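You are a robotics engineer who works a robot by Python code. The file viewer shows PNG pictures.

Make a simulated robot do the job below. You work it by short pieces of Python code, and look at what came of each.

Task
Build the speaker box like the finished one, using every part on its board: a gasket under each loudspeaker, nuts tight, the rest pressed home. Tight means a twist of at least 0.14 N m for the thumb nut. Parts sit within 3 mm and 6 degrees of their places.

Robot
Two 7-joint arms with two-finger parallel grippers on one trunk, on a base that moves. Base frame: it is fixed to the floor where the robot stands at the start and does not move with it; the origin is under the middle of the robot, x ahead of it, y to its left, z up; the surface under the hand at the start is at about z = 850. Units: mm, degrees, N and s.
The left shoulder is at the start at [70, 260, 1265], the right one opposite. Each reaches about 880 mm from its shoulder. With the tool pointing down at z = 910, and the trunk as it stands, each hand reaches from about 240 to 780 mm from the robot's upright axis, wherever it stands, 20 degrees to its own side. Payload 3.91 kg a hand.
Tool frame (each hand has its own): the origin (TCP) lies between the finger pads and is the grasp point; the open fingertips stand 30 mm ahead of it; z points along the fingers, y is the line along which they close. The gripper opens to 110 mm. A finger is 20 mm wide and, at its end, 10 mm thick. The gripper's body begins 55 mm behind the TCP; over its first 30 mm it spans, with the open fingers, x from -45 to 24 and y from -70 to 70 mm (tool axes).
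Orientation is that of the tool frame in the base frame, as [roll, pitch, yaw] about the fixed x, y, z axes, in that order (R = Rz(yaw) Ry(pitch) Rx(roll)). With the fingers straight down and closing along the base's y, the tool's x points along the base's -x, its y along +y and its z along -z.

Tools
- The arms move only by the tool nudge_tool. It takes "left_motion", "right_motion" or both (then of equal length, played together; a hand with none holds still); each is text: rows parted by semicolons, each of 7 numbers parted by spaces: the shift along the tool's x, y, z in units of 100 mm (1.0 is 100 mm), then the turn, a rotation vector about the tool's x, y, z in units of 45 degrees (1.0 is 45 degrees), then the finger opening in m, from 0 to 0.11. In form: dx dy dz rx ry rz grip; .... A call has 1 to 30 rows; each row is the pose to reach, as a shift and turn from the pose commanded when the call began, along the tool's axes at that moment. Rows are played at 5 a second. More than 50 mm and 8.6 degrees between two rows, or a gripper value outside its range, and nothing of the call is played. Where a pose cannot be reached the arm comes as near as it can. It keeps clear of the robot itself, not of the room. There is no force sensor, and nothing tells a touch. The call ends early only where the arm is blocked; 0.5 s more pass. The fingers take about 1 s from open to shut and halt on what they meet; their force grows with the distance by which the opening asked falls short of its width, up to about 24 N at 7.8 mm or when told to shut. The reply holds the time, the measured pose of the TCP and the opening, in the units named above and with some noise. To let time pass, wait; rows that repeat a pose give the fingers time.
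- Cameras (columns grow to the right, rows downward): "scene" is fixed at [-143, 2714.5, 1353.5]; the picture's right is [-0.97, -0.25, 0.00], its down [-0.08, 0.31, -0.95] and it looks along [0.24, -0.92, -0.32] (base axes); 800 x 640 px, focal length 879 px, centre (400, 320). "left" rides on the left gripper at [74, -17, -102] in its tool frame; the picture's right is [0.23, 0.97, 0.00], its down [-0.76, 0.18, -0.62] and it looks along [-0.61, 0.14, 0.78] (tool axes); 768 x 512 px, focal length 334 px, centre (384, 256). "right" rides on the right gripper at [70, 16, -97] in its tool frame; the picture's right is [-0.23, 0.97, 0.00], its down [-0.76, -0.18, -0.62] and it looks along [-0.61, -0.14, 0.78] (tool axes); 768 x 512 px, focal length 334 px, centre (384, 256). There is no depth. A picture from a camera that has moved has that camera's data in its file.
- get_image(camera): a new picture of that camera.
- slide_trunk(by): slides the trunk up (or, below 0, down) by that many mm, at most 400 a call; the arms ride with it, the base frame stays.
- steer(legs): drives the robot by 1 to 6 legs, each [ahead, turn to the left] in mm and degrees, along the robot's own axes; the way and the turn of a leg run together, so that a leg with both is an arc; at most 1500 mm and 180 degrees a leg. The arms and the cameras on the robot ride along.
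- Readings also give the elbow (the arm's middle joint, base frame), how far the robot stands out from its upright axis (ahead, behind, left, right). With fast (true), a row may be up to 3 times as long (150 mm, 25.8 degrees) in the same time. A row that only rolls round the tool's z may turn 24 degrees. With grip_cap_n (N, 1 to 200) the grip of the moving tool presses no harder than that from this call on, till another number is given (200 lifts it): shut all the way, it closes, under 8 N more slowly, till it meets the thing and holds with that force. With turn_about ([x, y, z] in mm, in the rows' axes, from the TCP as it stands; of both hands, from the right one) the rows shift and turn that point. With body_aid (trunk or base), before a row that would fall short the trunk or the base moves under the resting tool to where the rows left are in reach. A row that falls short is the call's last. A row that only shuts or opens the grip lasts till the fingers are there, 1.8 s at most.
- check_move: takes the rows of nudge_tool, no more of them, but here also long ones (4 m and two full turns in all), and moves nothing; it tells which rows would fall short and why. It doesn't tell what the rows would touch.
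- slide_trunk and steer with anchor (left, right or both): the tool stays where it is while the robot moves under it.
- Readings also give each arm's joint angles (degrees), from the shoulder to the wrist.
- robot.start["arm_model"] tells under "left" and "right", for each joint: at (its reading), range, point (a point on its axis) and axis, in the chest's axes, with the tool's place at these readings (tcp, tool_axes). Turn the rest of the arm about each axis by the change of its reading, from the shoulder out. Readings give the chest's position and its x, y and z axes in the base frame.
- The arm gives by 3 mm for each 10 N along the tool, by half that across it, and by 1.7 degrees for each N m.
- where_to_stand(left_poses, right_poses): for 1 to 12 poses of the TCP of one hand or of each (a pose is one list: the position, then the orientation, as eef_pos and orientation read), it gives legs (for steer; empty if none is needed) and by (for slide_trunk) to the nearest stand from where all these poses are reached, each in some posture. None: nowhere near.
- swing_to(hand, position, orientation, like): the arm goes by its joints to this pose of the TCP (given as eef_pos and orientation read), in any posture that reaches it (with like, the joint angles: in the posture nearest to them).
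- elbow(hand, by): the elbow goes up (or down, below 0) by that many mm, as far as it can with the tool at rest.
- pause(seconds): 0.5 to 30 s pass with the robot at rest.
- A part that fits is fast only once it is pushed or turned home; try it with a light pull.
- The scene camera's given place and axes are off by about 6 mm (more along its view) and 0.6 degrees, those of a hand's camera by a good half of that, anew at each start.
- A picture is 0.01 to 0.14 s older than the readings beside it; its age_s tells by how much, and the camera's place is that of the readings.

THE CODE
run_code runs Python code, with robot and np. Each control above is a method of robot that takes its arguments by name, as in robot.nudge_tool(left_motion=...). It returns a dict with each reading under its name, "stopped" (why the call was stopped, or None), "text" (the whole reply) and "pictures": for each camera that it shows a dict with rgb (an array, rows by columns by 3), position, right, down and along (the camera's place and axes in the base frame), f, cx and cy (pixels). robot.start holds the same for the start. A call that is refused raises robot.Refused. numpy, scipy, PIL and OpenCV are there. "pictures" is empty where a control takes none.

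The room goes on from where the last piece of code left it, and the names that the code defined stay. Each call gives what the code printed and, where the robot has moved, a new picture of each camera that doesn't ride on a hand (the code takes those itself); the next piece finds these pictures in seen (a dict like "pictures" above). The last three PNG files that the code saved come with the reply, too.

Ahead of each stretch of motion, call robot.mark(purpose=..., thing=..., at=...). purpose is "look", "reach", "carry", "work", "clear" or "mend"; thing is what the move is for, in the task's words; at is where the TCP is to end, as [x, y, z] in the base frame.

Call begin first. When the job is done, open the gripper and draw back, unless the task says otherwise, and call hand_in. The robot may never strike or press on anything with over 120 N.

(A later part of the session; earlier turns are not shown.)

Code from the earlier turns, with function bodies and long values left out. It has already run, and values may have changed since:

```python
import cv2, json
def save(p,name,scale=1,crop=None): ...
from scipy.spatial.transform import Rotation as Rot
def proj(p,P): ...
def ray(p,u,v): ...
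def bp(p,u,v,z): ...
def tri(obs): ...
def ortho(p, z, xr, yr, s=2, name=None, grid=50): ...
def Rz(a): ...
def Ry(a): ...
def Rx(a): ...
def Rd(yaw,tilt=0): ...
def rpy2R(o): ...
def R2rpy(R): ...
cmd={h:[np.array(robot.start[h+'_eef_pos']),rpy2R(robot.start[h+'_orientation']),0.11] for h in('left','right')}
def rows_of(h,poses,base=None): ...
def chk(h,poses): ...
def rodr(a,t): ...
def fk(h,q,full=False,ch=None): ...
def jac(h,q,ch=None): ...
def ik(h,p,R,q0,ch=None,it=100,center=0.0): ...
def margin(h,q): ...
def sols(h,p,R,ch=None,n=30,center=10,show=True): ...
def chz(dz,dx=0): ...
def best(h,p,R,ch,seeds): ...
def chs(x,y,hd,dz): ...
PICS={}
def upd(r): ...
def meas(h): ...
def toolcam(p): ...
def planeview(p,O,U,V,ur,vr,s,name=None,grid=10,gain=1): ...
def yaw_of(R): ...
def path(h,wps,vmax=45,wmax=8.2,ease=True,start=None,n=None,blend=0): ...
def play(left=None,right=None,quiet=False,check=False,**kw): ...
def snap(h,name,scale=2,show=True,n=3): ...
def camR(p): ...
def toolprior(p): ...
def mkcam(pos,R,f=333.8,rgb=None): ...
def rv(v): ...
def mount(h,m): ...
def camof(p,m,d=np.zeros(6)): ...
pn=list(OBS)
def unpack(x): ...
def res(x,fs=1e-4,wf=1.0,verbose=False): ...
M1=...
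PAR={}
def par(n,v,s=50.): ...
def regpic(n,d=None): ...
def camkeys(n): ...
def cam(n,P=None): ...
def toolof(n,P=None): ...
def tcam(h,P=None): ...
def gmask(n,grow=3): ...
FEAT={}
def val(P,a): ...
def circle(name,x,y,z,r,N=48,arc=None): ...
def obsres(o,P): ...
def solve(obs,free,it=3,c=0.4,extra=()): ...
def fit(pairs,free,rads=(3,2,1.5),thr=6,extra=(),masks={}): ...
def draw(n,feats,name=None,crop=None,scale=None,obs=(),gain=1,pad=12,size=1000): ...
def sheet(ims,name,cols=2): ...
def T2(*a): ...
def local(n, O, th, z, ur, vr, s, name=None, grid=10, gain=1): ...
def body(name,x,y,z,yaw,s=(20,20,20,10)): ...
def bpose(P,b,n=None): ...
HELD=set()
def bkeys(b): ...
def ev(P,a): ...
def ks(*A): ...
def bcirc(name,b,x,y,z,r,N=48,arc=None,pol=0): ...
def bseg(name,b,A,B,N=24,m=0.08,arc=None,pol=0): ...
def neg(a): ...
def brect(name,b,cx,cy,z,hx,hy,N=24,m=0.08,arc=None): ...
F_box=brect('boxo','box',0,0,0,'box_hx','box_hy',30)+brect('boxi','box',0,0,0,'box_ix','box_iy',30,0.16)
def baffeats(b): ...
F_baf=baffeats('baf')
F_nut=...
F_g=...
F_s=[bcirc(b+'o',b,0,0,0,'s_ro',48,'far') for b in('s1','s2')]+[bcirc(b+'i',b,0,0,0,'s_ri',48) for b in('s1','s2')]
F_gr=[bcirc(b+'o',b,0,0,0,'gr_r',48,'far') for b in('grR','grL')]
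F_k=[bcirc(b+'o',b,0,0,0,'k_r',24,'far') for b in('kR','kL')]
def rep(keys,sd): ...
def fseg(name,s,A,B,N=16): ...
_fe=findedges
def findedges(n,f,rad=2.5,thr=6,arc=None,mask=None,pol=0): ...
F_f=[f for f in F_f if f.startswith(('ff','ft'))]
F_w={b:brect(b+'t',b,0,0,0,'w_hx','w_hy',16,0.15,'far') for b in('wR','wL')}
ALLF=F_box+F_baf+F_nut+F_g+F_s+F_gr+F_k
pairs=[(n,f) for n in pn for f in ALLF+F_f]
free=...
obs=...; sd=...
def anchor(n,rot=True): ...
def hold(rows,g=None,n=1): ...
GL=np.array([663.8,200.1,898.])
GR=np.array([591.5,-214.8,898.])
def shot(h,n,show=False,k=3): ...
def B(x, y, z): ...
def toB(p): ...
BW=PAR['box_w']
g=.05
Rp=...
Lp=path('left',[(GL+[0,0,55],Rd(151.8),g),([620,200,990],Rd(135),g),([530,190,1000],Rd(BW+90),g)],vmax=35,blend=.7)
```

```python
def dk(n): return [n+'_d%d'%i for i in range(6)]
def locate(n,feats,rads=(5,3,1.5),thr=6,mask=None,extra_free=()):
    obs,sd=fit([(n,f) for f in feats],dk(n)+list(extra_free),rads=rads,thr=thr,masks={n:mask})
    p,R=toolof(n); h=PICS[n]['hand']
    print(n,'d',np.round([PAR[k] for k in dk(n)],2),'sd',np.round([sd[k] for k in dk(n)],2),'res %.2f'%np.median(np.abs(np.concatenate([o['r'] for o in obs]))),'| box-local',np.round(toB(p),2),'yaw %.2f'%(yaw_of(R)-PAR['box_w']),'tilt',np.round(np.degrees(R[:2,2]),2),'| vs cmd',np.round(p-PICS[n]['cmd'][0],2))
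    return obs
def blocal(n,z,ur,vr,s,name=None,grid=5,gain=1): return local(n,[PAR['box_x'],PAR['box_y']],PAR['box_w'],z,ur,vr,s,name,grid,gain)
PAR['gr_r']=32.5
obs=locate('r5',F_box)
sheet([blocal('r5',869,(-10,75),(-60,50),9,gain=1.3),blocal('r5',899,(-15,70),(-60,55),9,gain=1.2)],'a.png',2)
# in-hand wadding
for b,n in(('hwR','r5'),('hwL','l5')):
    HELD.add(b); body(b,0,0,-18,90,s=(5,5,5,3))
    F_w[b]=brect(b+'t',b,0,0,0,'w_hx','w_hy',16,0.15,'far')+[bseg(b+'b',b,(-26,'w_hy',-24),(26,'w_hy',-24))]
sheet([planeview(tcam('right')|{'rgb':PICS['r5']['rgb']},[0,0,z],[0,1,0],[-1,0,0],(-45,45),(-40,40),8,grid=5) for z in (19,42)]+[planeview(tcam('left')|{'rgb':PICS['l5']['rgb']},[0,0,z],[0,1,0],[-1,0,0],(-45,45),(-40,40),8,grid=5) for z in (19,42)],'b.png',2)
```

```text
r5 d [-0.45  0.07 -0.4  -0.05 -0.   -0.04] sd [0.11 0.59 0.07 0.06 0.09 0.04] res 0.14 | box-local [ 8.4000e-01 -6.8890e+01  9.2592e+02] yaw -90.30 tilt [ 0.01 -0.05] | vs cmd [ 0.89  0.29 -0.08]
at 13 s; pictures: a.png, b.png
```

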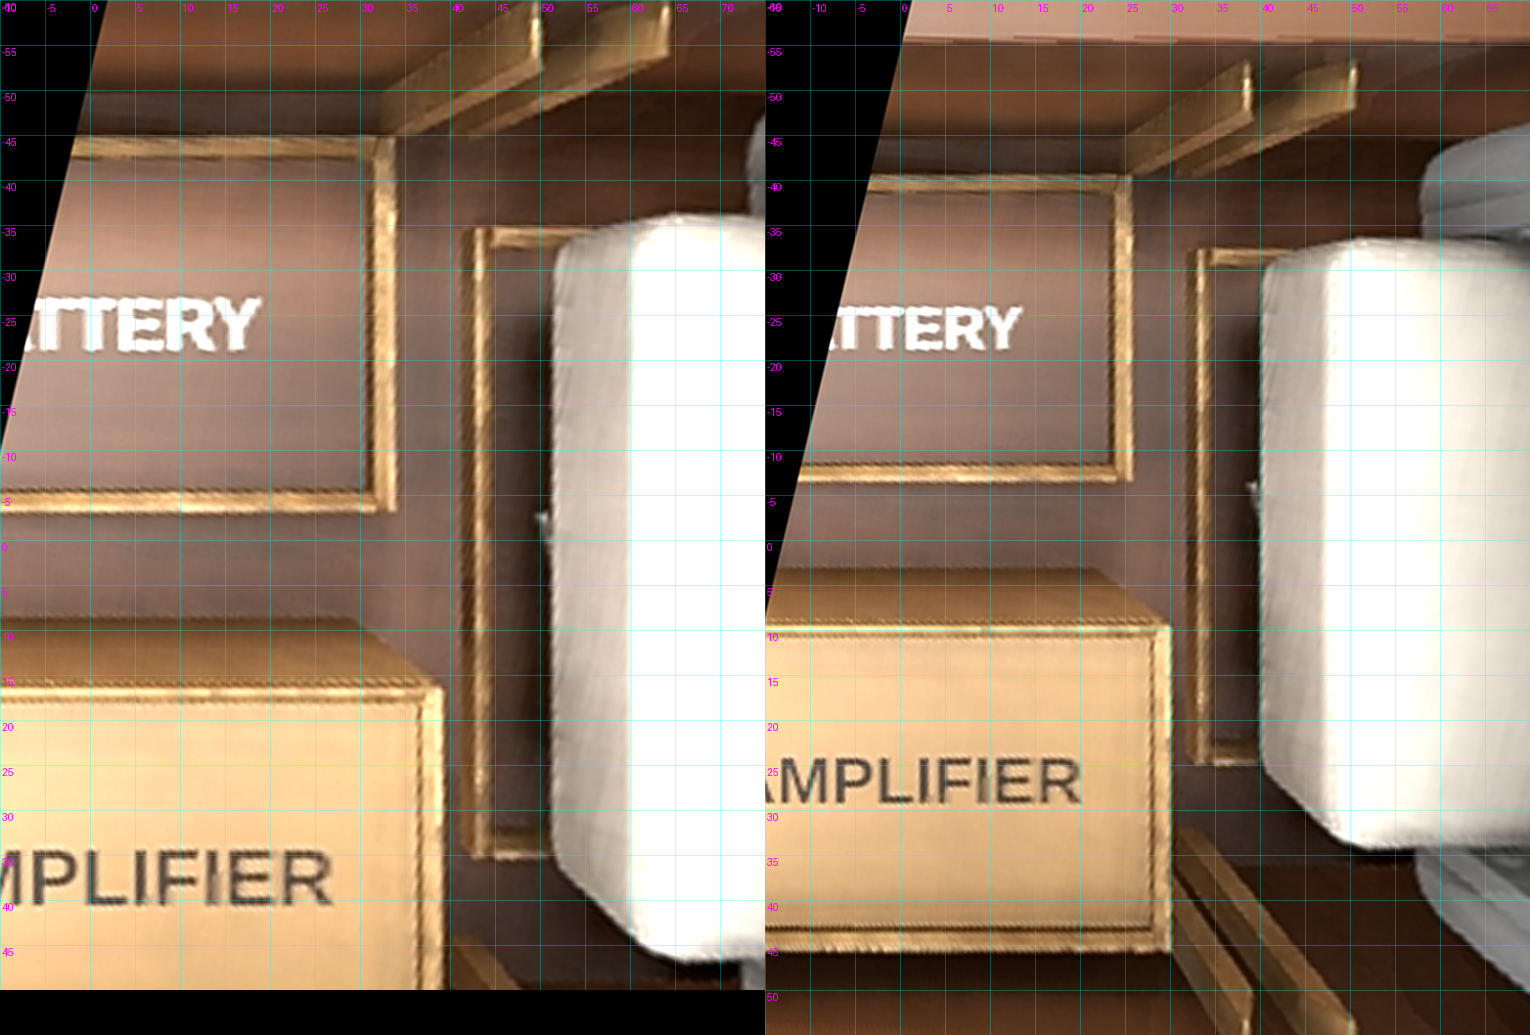

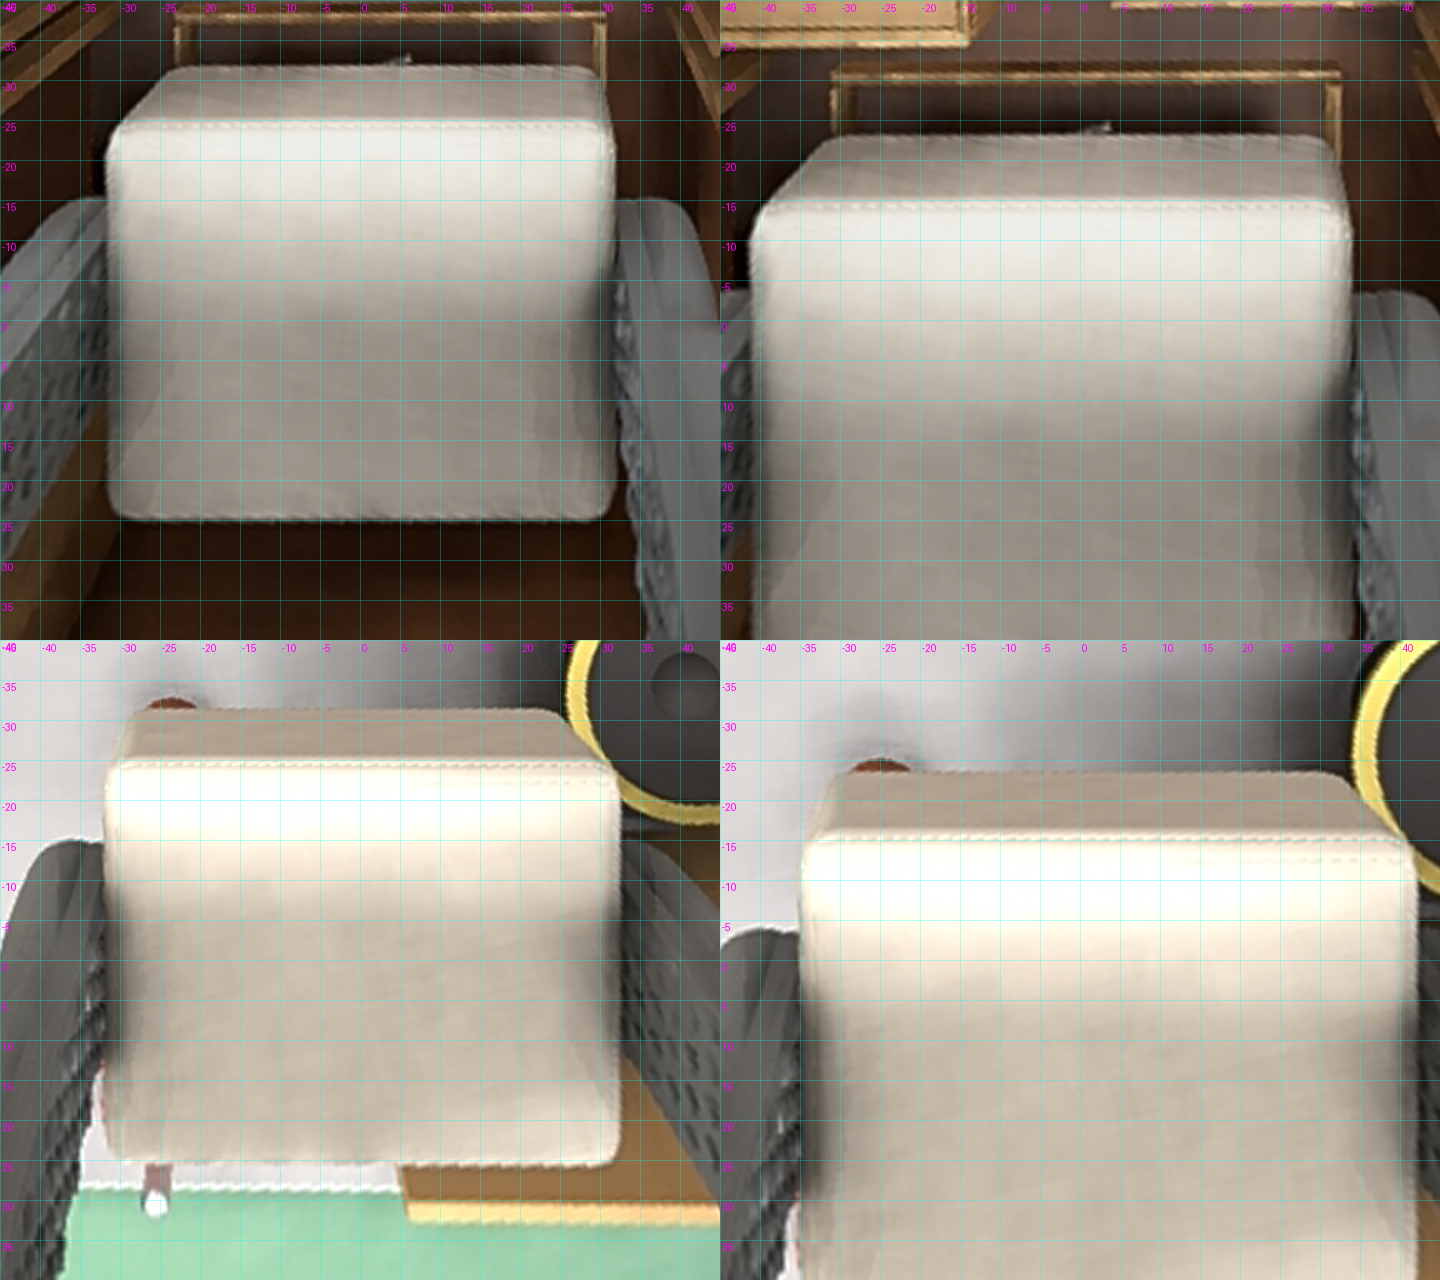

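```python
np.set_printoptions(suppress=True,linewidth=170)
anchor('r5')
Rw=Rd(BW-90); X,Y=-0.1,-70.1
Rp=[(B(X,Y,919),Rw,g),(B(X,Y,913),Rw,g),(B(X,Y,909),Rw,g),(B(X,Y,905.5),Rw,g),(B(X,Y,902.5),Rw,g)]
robot.mark(purpose='work',thing='right wadding block: press home',at=list(B(X,Y,907)))
play(None,Rp)
shot('right','r6',True)
par('bt_x',24,3);par('bt_hx',21,3);par('bt_hy',33.5,3);par('bt_z',-50.8,2)
par('am_x',-27.2,3);par('am_hx',18,3);par('am_hy',29.6,3);par('am_z',-20.5,3)
par('wf_y',70,3);par('wf_hx',35,3);par('wf_hy',28,3)
F_bt=brect('btf','box','bt_x',0,'bt_z','bt_hx','bt_hy',16); F_am=brect('amf','box','am_x',0,'am_z','am_hx','am_hy',16)
F_wf=brect('wfl','box',0,'wf_y','bt_z','wf_hx','wf_hy',16)+brect('wfr','box',0,'-wf_y','bt_z','wf_hx','wf_hy',16)
for f in F_bt+F_am+F_wf: FEAT[f]['pol']=1
use=[(n,f) for n in('l0','l1','r0','r1') for f in F_bt+F_am+F_wf]+[('r5',f) for f in F_bt+F_am+['wfr1']]+[('l2',f) for f in F_wf]+[(n,f) for n in('r5',) for f in F_box]
obs,sd=fit(use,['bt_x','bt_hx','bt_hy','bt_z','am_x','am_hx','am_hy','am_z','wf_y','wf_hx','wf_hy']+dk('r5'),rads=(2,1.5,1.2))
rep(PAR,sd)
obs=locate('r6',F_box+F_bt+F_am,rads=(6,3,1.5))
sheet([draw('r5',F_bt+F_am+F_wf+F_box,crop=(130,0,540,240),scale=3.6),draw('r6',F_bt+F_am+F_wf+F_box,crop=(130,0,540,240),scale=3.6)],'a.png',1)
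```

```text
anchor right [ 0.89  0.29 -0.08] [-0.05 -0.01 -0.3 ]
right t 13.9 pos [432.9 -55.  910.8] err [ 0.  -0.5  8.3] rot err [-0.44  0.47  0.23] yaw -98.2 grip 62.9 q [92.5, 1.3, -114.9, 122.8, -67.5, -10.3, -53.0]
r5_d0 -0.40(0.05), r5_d1 0.52(0.07), r5_d2 -0.46(0.07), r5_d3 0.02(0.06), r5_d4 -0.01(0.07), r5_d5 -0.08(0.04), bt_x 23.99(0.04), bt_hx 20.58(0.03), bt_hy 32.79(0.05), bt_z -48.69(0.06), am_x -26.89(0.03), am_hx 17.87(0.03), am_hy 29.03(0.05), am_z -19.03(0.08), wf_y 69.06(0.03), wf_hx 34.68(0.04), wf_hy 27.63(0.03)
r6 d [-0.8   0.54  0.19 -0.05  0.08  0.07] sd [0.04 0.03 0.05 0.05 0.05 0.03] res 0.08 | box-local [ -0.59 -70.43 910.35] yaw -89.68 tilt [-0.6  -0.49] | vs cmd [-0.54 -0.25  7.85]
at 14 s; pictures: scene, r6.png, a.png
```

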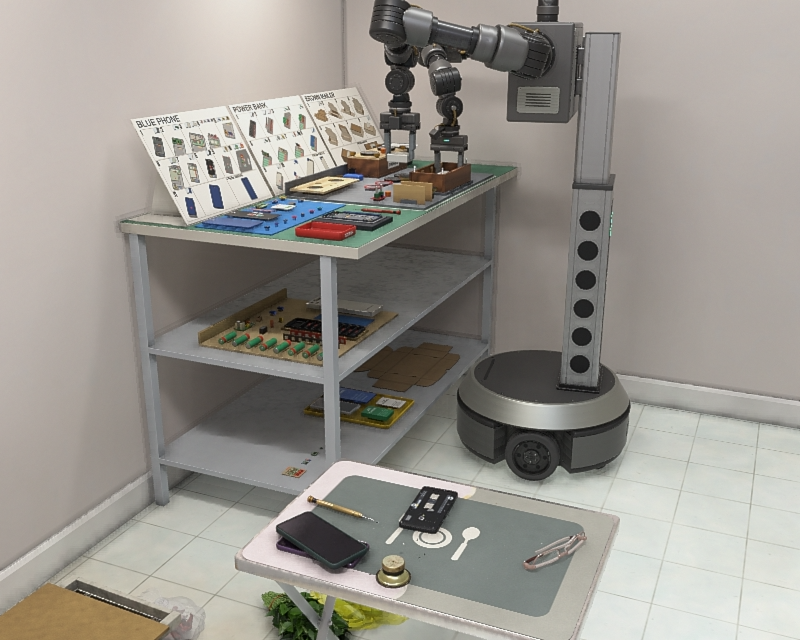

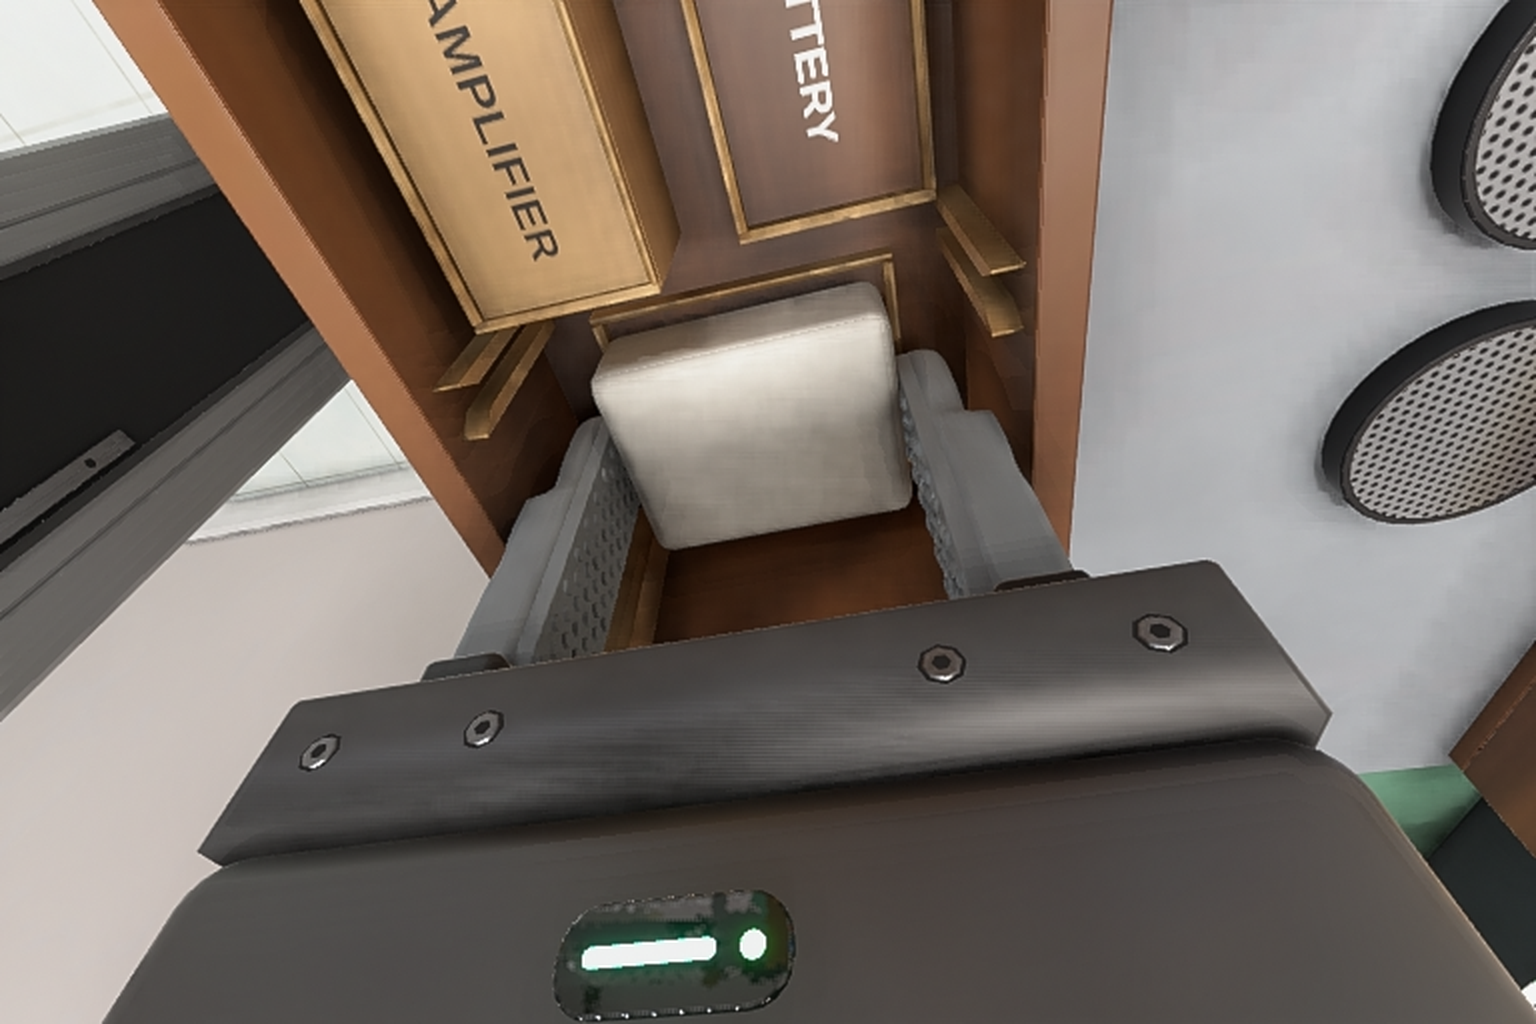

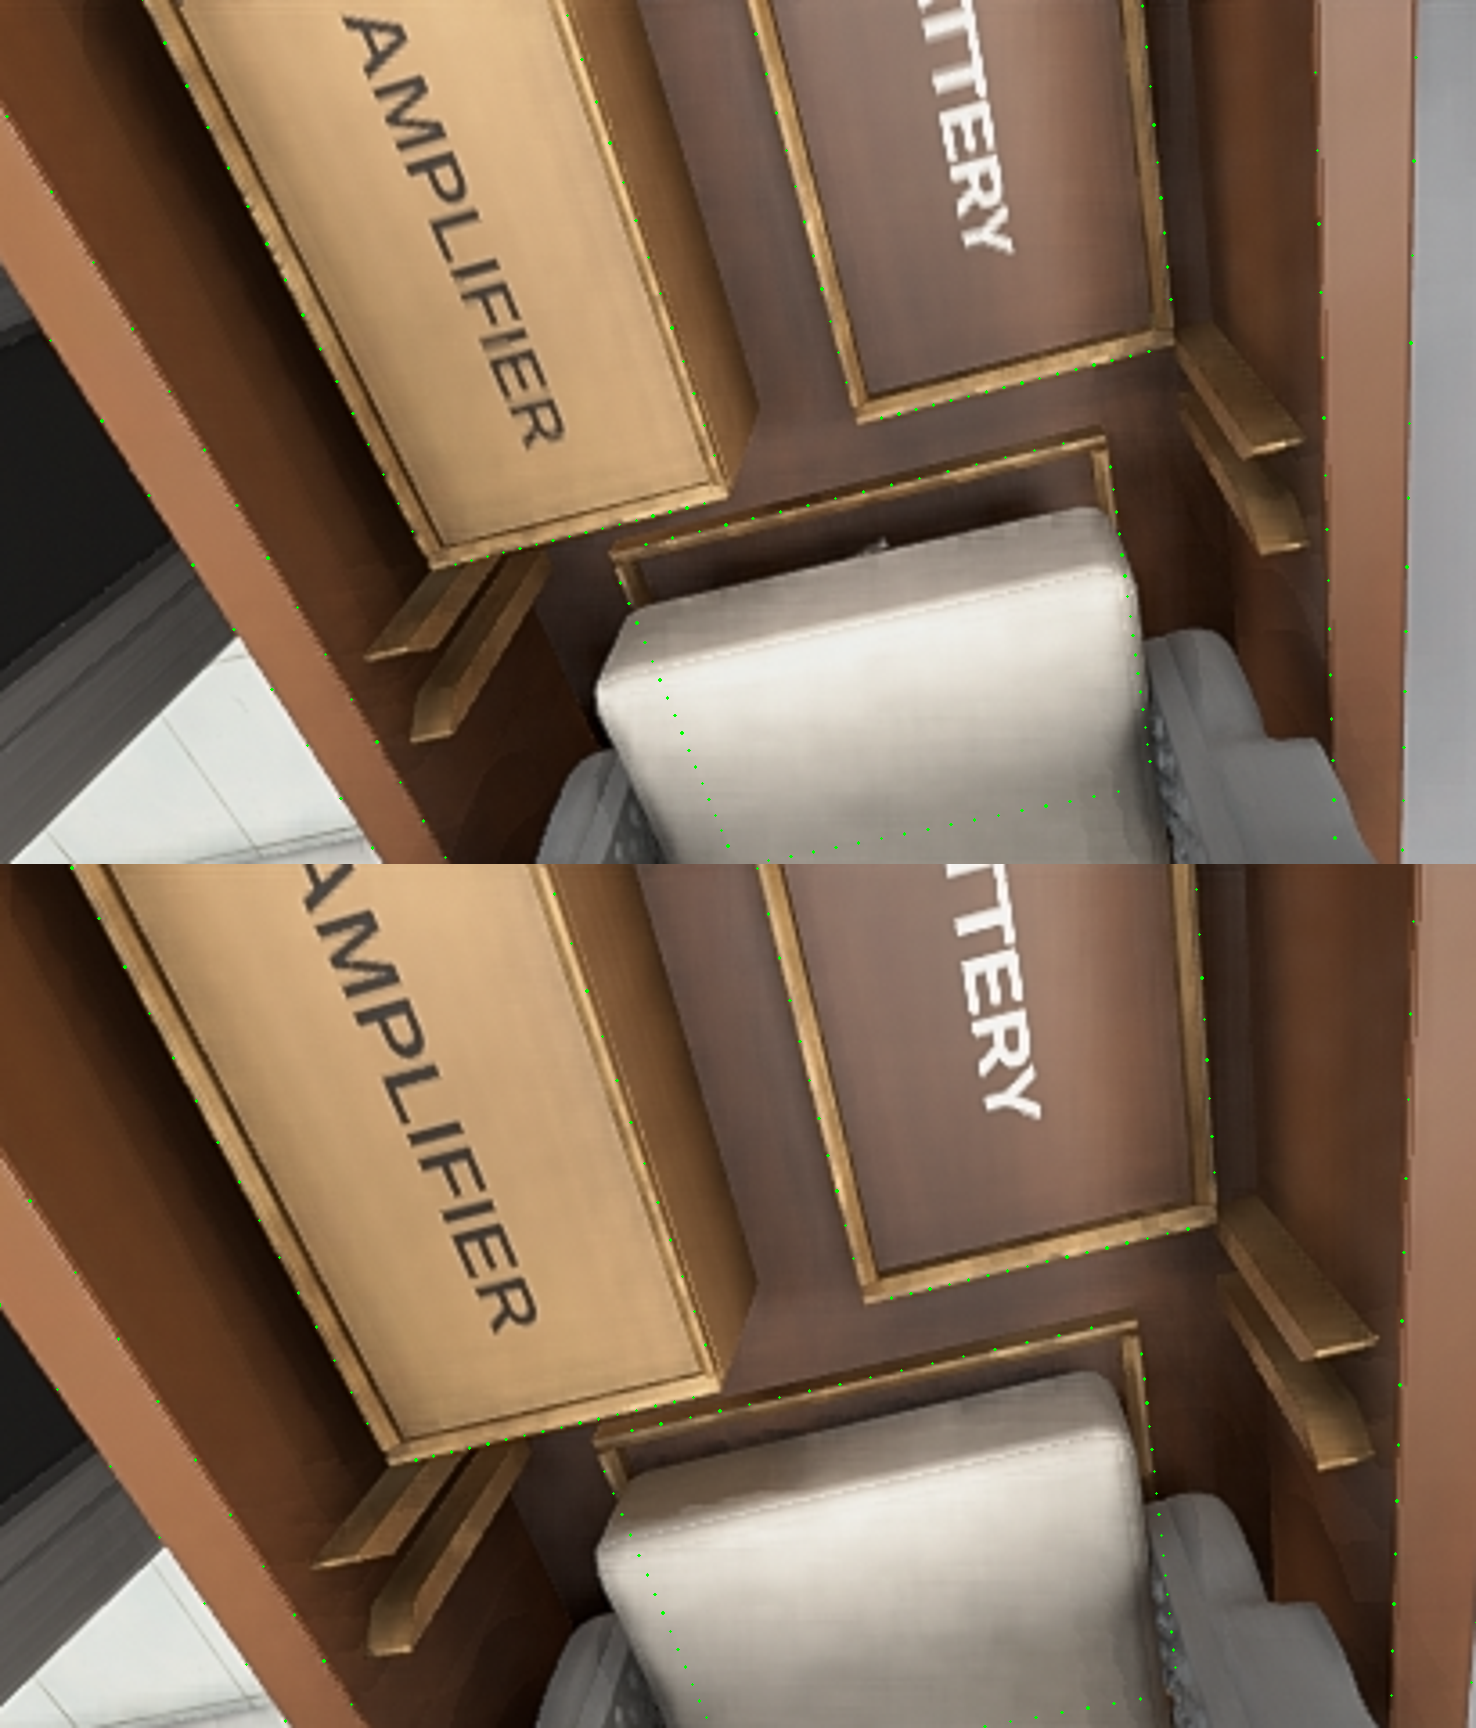

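```python
cmd['right'][0]+=np.array([0.05,0.45,-0.06])
X,Y=0,-69.06
Rp=[(B(X,-69.8,911.5),Rw,g),(B(X,Y,912.5),Rw,g),(B(X,Y,909.5),Rw,g),(B(X,Y,906),Rw,g),(B(X,Y,903),Rw,g)]
robot.mark(purpose='mend',thing='right wadding block: centre it in its frame and press home',at=list(B(X,Y,907)))
play(None,Rp)
shot('right','r7')
obs=locate('r7',F_box+F_bt+F_am,rads=(6,3,1.5))
sheet([draw('r6',[],crop=(260,100,480,290),scale=3.6,gain=1.3),draw('r7',[],crop=(260,100,480,290),scale=3.6,gain=1.3)],'a.png',2)
```

```text
right t 15.2 pos [433.3 -54.1 905.4] err [ 0.2 -0.6  2.4] rot err [ 0.4  -0.06  0.33] yaw -98.1 grip 62.9 q [91.9, 1.5, -115.1, 123.0, -67.3, -11.9, -53.1]
r7 d [-0.61 -0.13  0.02 -0.1  -0.02 -0.06] sd [0.03 0.03 0.05 0.05 0.05 0.03] res 0.07 | box-local [ -0.41 -69.71 906.14] yaw -89.82 tilt [0.04 0.23] | vs cmd [-0.5  -0.58  3.14]
at 15 s; pictures: scene, a.png
```

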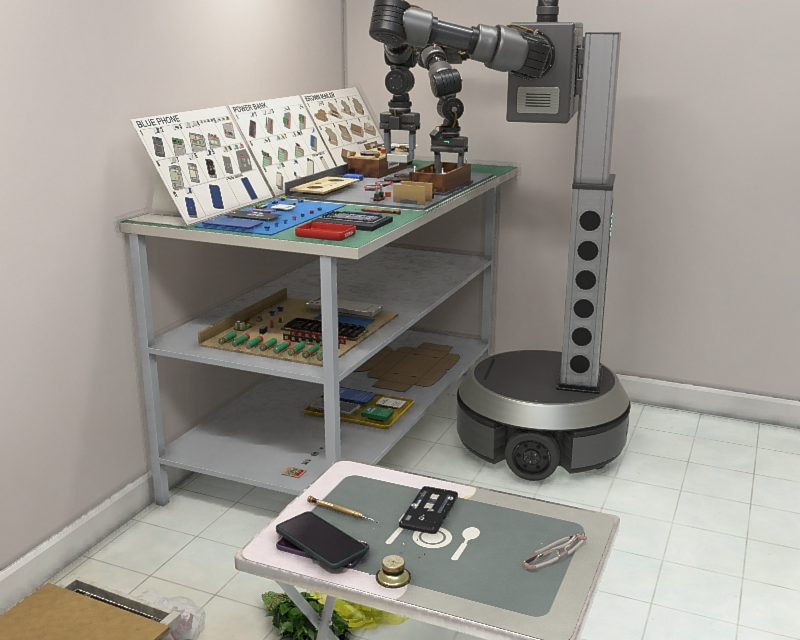

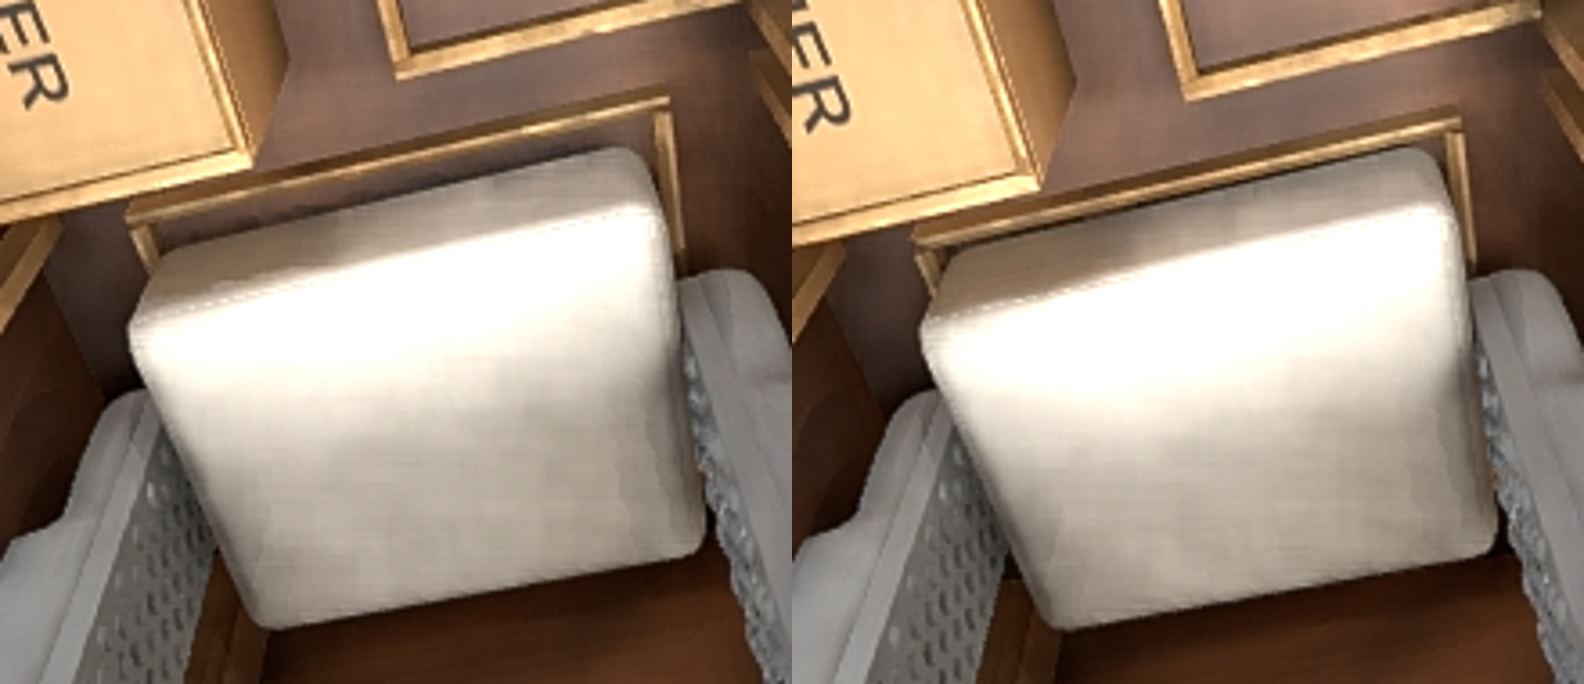

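```python
Rp=[(B(X,Y,900.5),Rw,g),(B(X,Y,900.5),Rw,g),(B(X,Y,905),Rw,g),(B(X,Y,908.2),Rw,g)]
robot.mark(purpose='work',thing='right wadding block: press and light pull',at=list(B(X,Y,907)))
play(None,Rp)
shot('right','r8')
obs=locate('r8',F_box+F_bt+F_am,rads=(6,3,1.5))
sheet([draw('r7',[],crop=(260,100,480,290),scale=3.6,gain=1.3),draw('r8',[],crop=(260,100,480,290),scale=3.6,gain=1.3)],'a.png',2)
```

```text
right t 16.3 pos [433.5 -54.4 908.6] err [ 0.4 -0.9  0.4] rot err [-0.01 -0.1   0.13] yaw -98.3 grip 62.9 q [92.2, 1.3, -114.9, 123.1, -67.6, -11.4, -52.7]
r8 d [-0.77  0.15 -0.48  0.    0.03 -0.  ] sd [0.03 0.03 0.05 0.05 0.05 0.03] res 0.08 | box-local [  0.08 -69.12 907.75] yaw -89.84 tilt [-0.04 -0.01] | vs cmd [ 0.07 -0.07 -0.45]
at 16 s; pictures: scene, a.png
```

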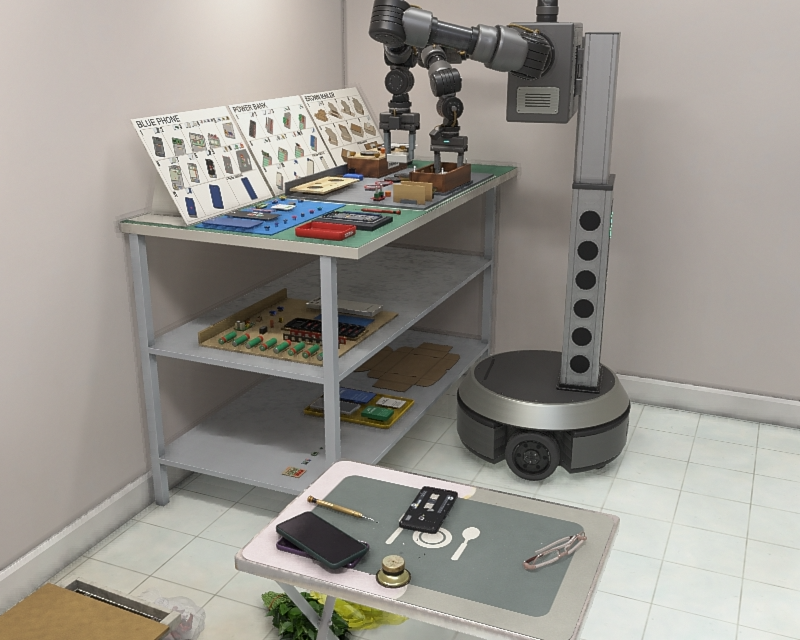

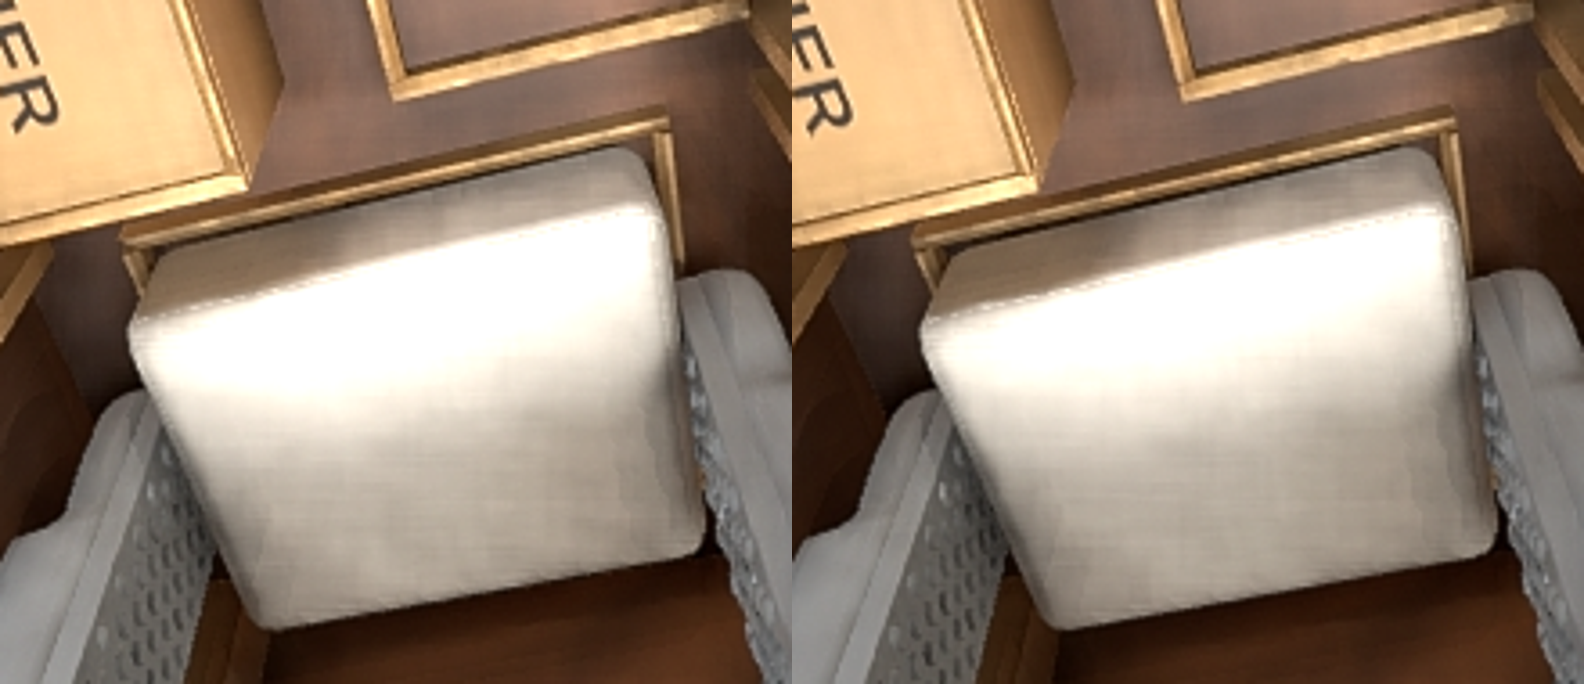

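```python
play(None,[(B(X,Y,909.8),Rw,g)])
shot('right','r9')
obs=locate('r9',F_box+F_bt+F_am,rads=(6,3,1.5))
sheet([draw('r8',[],crop=(260,100,480,290),scale=3.6,gain=1.3),draw('r9',[],crop=(260,100,480,290),scale=3.6,gain=1.3)],'a.png',2)
```

```text
right t 16.8 pos [433.  -54.4 910.8] err [-0.1 -0.9  1. ] rot err [-0.01 -0.1   0.13] yaw -98.3 grip 62.9 q [92.5, 1.3, -114.7, 123.3, -67.7, -11.1, -52.5]
r9 d [-0.34  0.62 -0.17 -0.03  0.1   0.04] sd [0.03 0.03 0.05 0.05 0.05 0.03] res 0.08 | box-local [ -0.19 -69.12 910.48] yaw -89.83 tilt [-0.03 -0.01] | vs cmd [-0.2  -0.03  0.68]
at 17 s; pictures: scene, a.png
```

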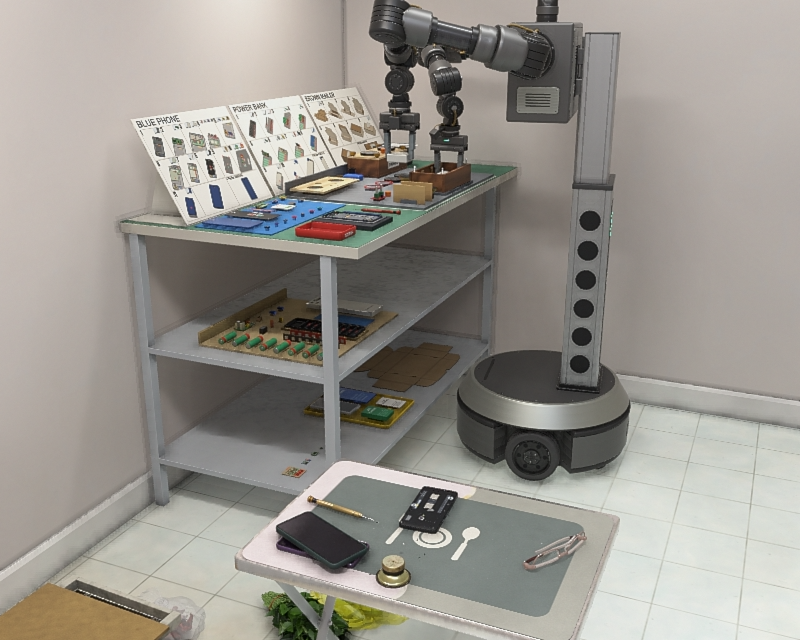

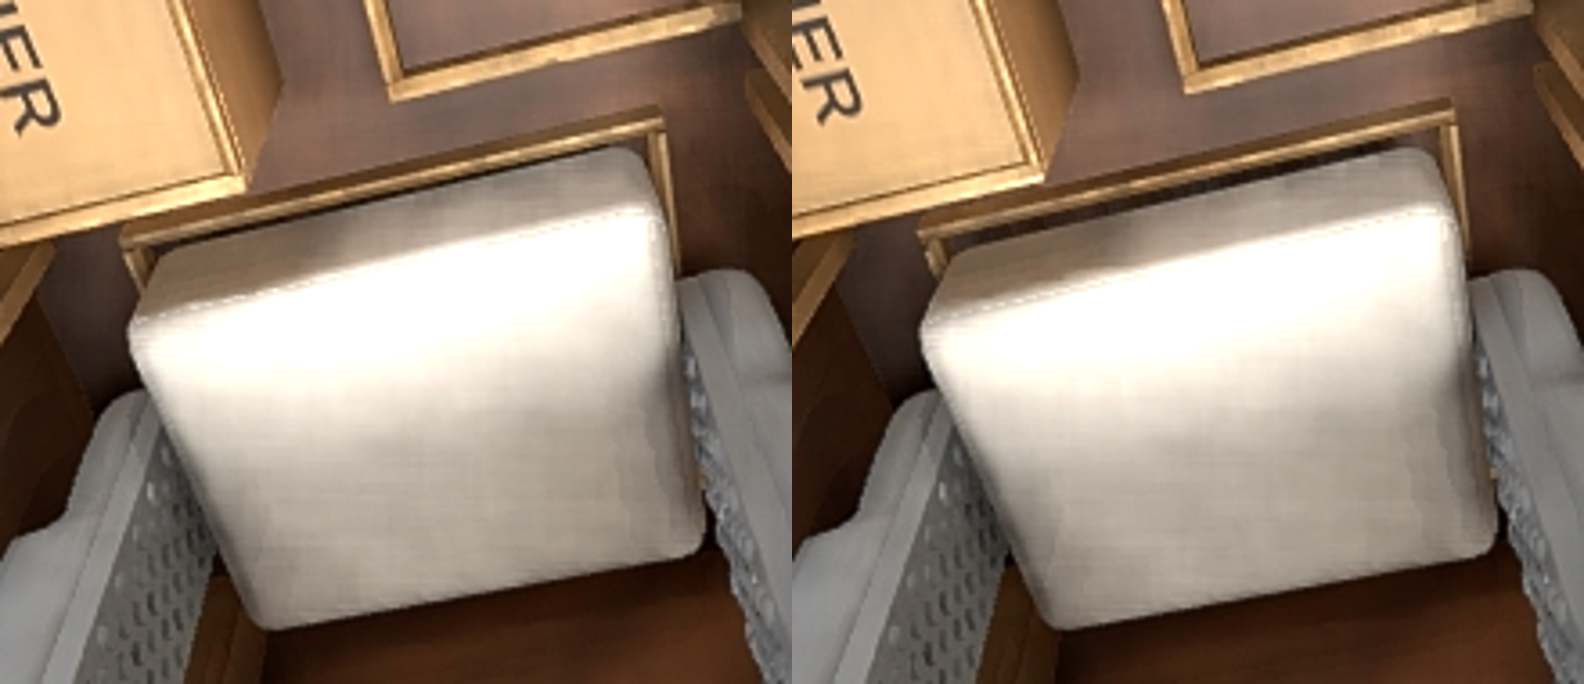

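```python
cmd['right'][0]+=np.array([-0.2,0,0.5])
robot.mark(purpose='mend',thing='right wadding block: lift clear and press home again',at=list(B(X,Y,907)))
play(None,[(B(X,Y,z),Rw,g) for z in (914,918,914,909,905,901.5,901.5)])
shot('right','r10'); obs=locate('r10',F_box+F_bt+F_am,rads=(6,3,1.5))
robot.mark(purpose='work',thing='right wadding block: light pull',at=list(B(X,Y,911)))
play(None,[(B(X,Y,z),Rw,g) for z in (906.5,907,909,911.5)],grip_cap_n=1)
shot('right','r11'); obs=locate('r11',F_box+F_bt+F_am,rads=(6,3,1.5))
sheet([draw('r10',[],crop=(260,100,480,290),scale=3.6,gain=1.3),draw('r11',[],crop=(260,100,480,290),scale=3.6,gain=1.3)],'a.png',2)
```

```text
right t 18.3 pos [433.5 -54.  905.2] err [ 0.4 -0.5  3.7] rot err [ 0.3  -0.04  0.13] yaw -98.3 grip 62.9 q [91.7, 1.7, -115.0, 122.9, -67.5, -12.0, -53.3]
r10 d [-0.95 -0.28  0.12  0.02  0.01  0.04] sd [0.03 0.03 0.05 0.05 0.05 0.03] res 0.07 | box-local [ -0.16 -69.8  906.14] yaw -89.82 tilt [0.06 0.35] | vs cmd [-0.26 -0.71  4.64]
right t 19.5 pos [432.3 -54.6 911.9] err [-0.8 -1.1  0.4] rot err [-0.24 -0.27  0.23] yaw -98.2 grip 63.8 q [92.6, 1.2, -114.5, 123.6, -68.2, -11.1, -52.0]
r11 d [-0.58  0.33 -0.1  -0.02  0.05 -0.06] sd [0.03 0.04 0.05 0.05 0.05 0.03] res 0.09 | box-local [ -0.55 -69.54 911.76] yaw -89.86 tilt [ 0.18 -0.24] | vs cmd [-0.61 -0.39  0.26]
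at 20 s; pictures: scene, a.png
```

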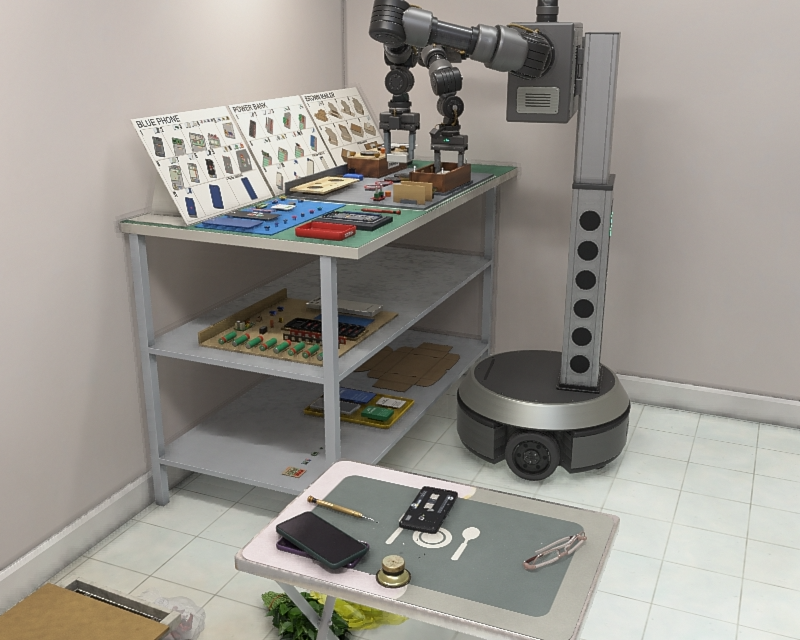

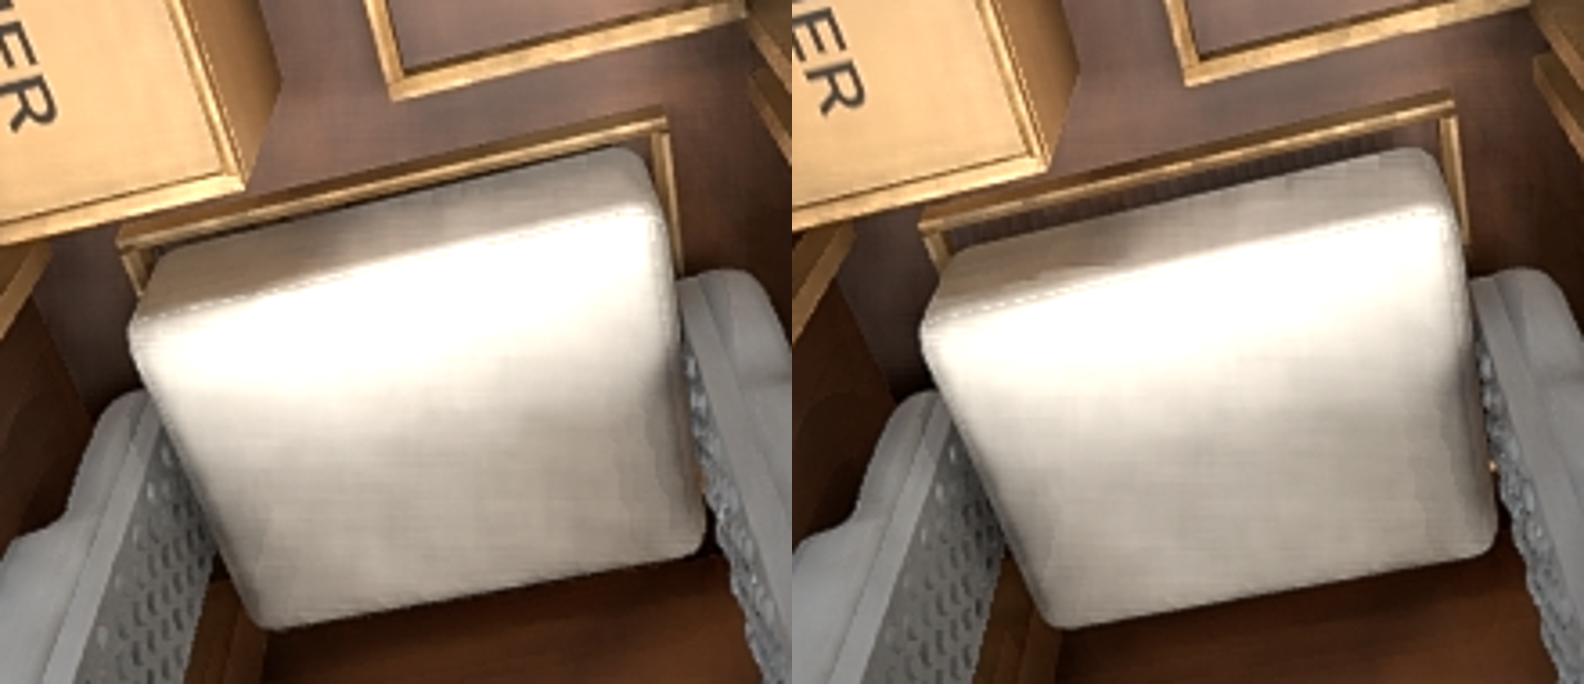

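```python
def warp(n,O,th,z,xr,yr,s=2):
    R=Rz(th); xs=np.arange(*xr,1/s); ys=np.arange(*yr,1/s); Xg,Yg=np.meshgrid(xs,ys,indexing='ij')
    P=np.array([O[0],O[1],z])+Xg[...,None]*R[:,0]+Yg[...,None]*R[:,1]; uv=proj(cam(n),P).astype(np.float32)-0.5
    return cv2.remap(PICS[n]['rgb'].astype(np.float32).mean(2),uv[...,0],uv[...,1],cv2.INTER_CUBIC)
def ncc(a,b,sg=1.5):
    a=cv2.GaussianBlur(a,(0,0),sg);b=cv2.GaussianBlur(b,(0,0),sg); a=a-a.mean(); b=b-b.mean(); return (a*b).sum()/np.sqrt((a*a).sum()*(b*b).sum())
O=[PAR['box_x'],PAR['box_y']]; zs=np.arange(858,872,0.1)
for a,b,xr,yr in(('l1','r1',(17,31),(-24,24)),('l0','r0',(17,31),(-24,24)),('r5','r1',(17,31),(-24,-2)),('r5','l1',(17,31),(-24,-2)),('r10','r1',(17,31),(-24,-4)),('l1','r1',(-7,7),(-92,-46))):
    v=[ncc(warp(a,O,BW,z,xr,yr),warp(b,O,BW,z,xr,yr)) for z in zs]; print(a,b,'floor z %.1f ncc %.2f'%(zs[np.argmax(v)],max(v)))
body('brd',324.3,-291.8,855.6,-8.4); par('brd_L',645,10)
F_brd=[bseg('brdR','brd',(0,0,0),(300,0,0),40),bseg('brdL','brd',(0,'brd_L',0),(380,'brd_L',0),40)]
obs=locate('r4',F_nut+F_gr[:1],rads=(5,3,1.5))
obs,sd=fit([(n,'brdR') for n in('r0','r1','r2','r3','r4','l0','l1')],['brd_y','brd_z','brd_w'],rads=(2,1.5,1.2)); rep(PAR,sd)
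print([(o['n'],round(float(np.median(o['r'])),2)) for o in obs])
sheet([draw(n,['brdR'],size=750,obs=obs) for n in('r1','r2','r3','l1')],'a.png',2)
# bottoms of nuts
par('nut_h',14,3);par('nut_rb',5,3)
sheet([draw('r4',['nCo'],crop=(100,175,190,245),scale=8),draw('r3',['nAo'],crop=(70,130,160,200),scale=8),draw('r2',[],crop=(600,95,690,165),scale=8),draw('r3',[],crop=(620,245,710,315),scale=8)],'b.png',2)
```

```text
l1 r1 floor z 866.2 ncc 0.97
l0 r0 floor z 866.3 ncc 0.96
r5 r1 floor z 866.2 ncc 0.96
r5 l1 floor z 866.6 ncc 0.97
r10 r1 floor z 866.3 ncc 0.96
l1 r1 floor z 866.1 ncc 0.97
r4 d [ 0.77 -0.12  0.38  0.04 -0.12  0.13] sd [0.07 0.06 0.19 0.06 0.06 0.03] res 0.29 | box-local [ 181.82 -204.81  899.33] yaw -90.16 tilt [-0.11  0.09] | vs cmd [1.59 0.33 1.33]
brd_y -293.02(0.11), brd_z 855.73(0.17), brd_w -8.62(0.03)
[('r0', 0.06), ('r1', 0.05), ('r2', -0.51), ('r3', 0.07), ('l0', 0.54), ('l1', 0.69)]
at 20 s; pictures: a.png, b.png
```

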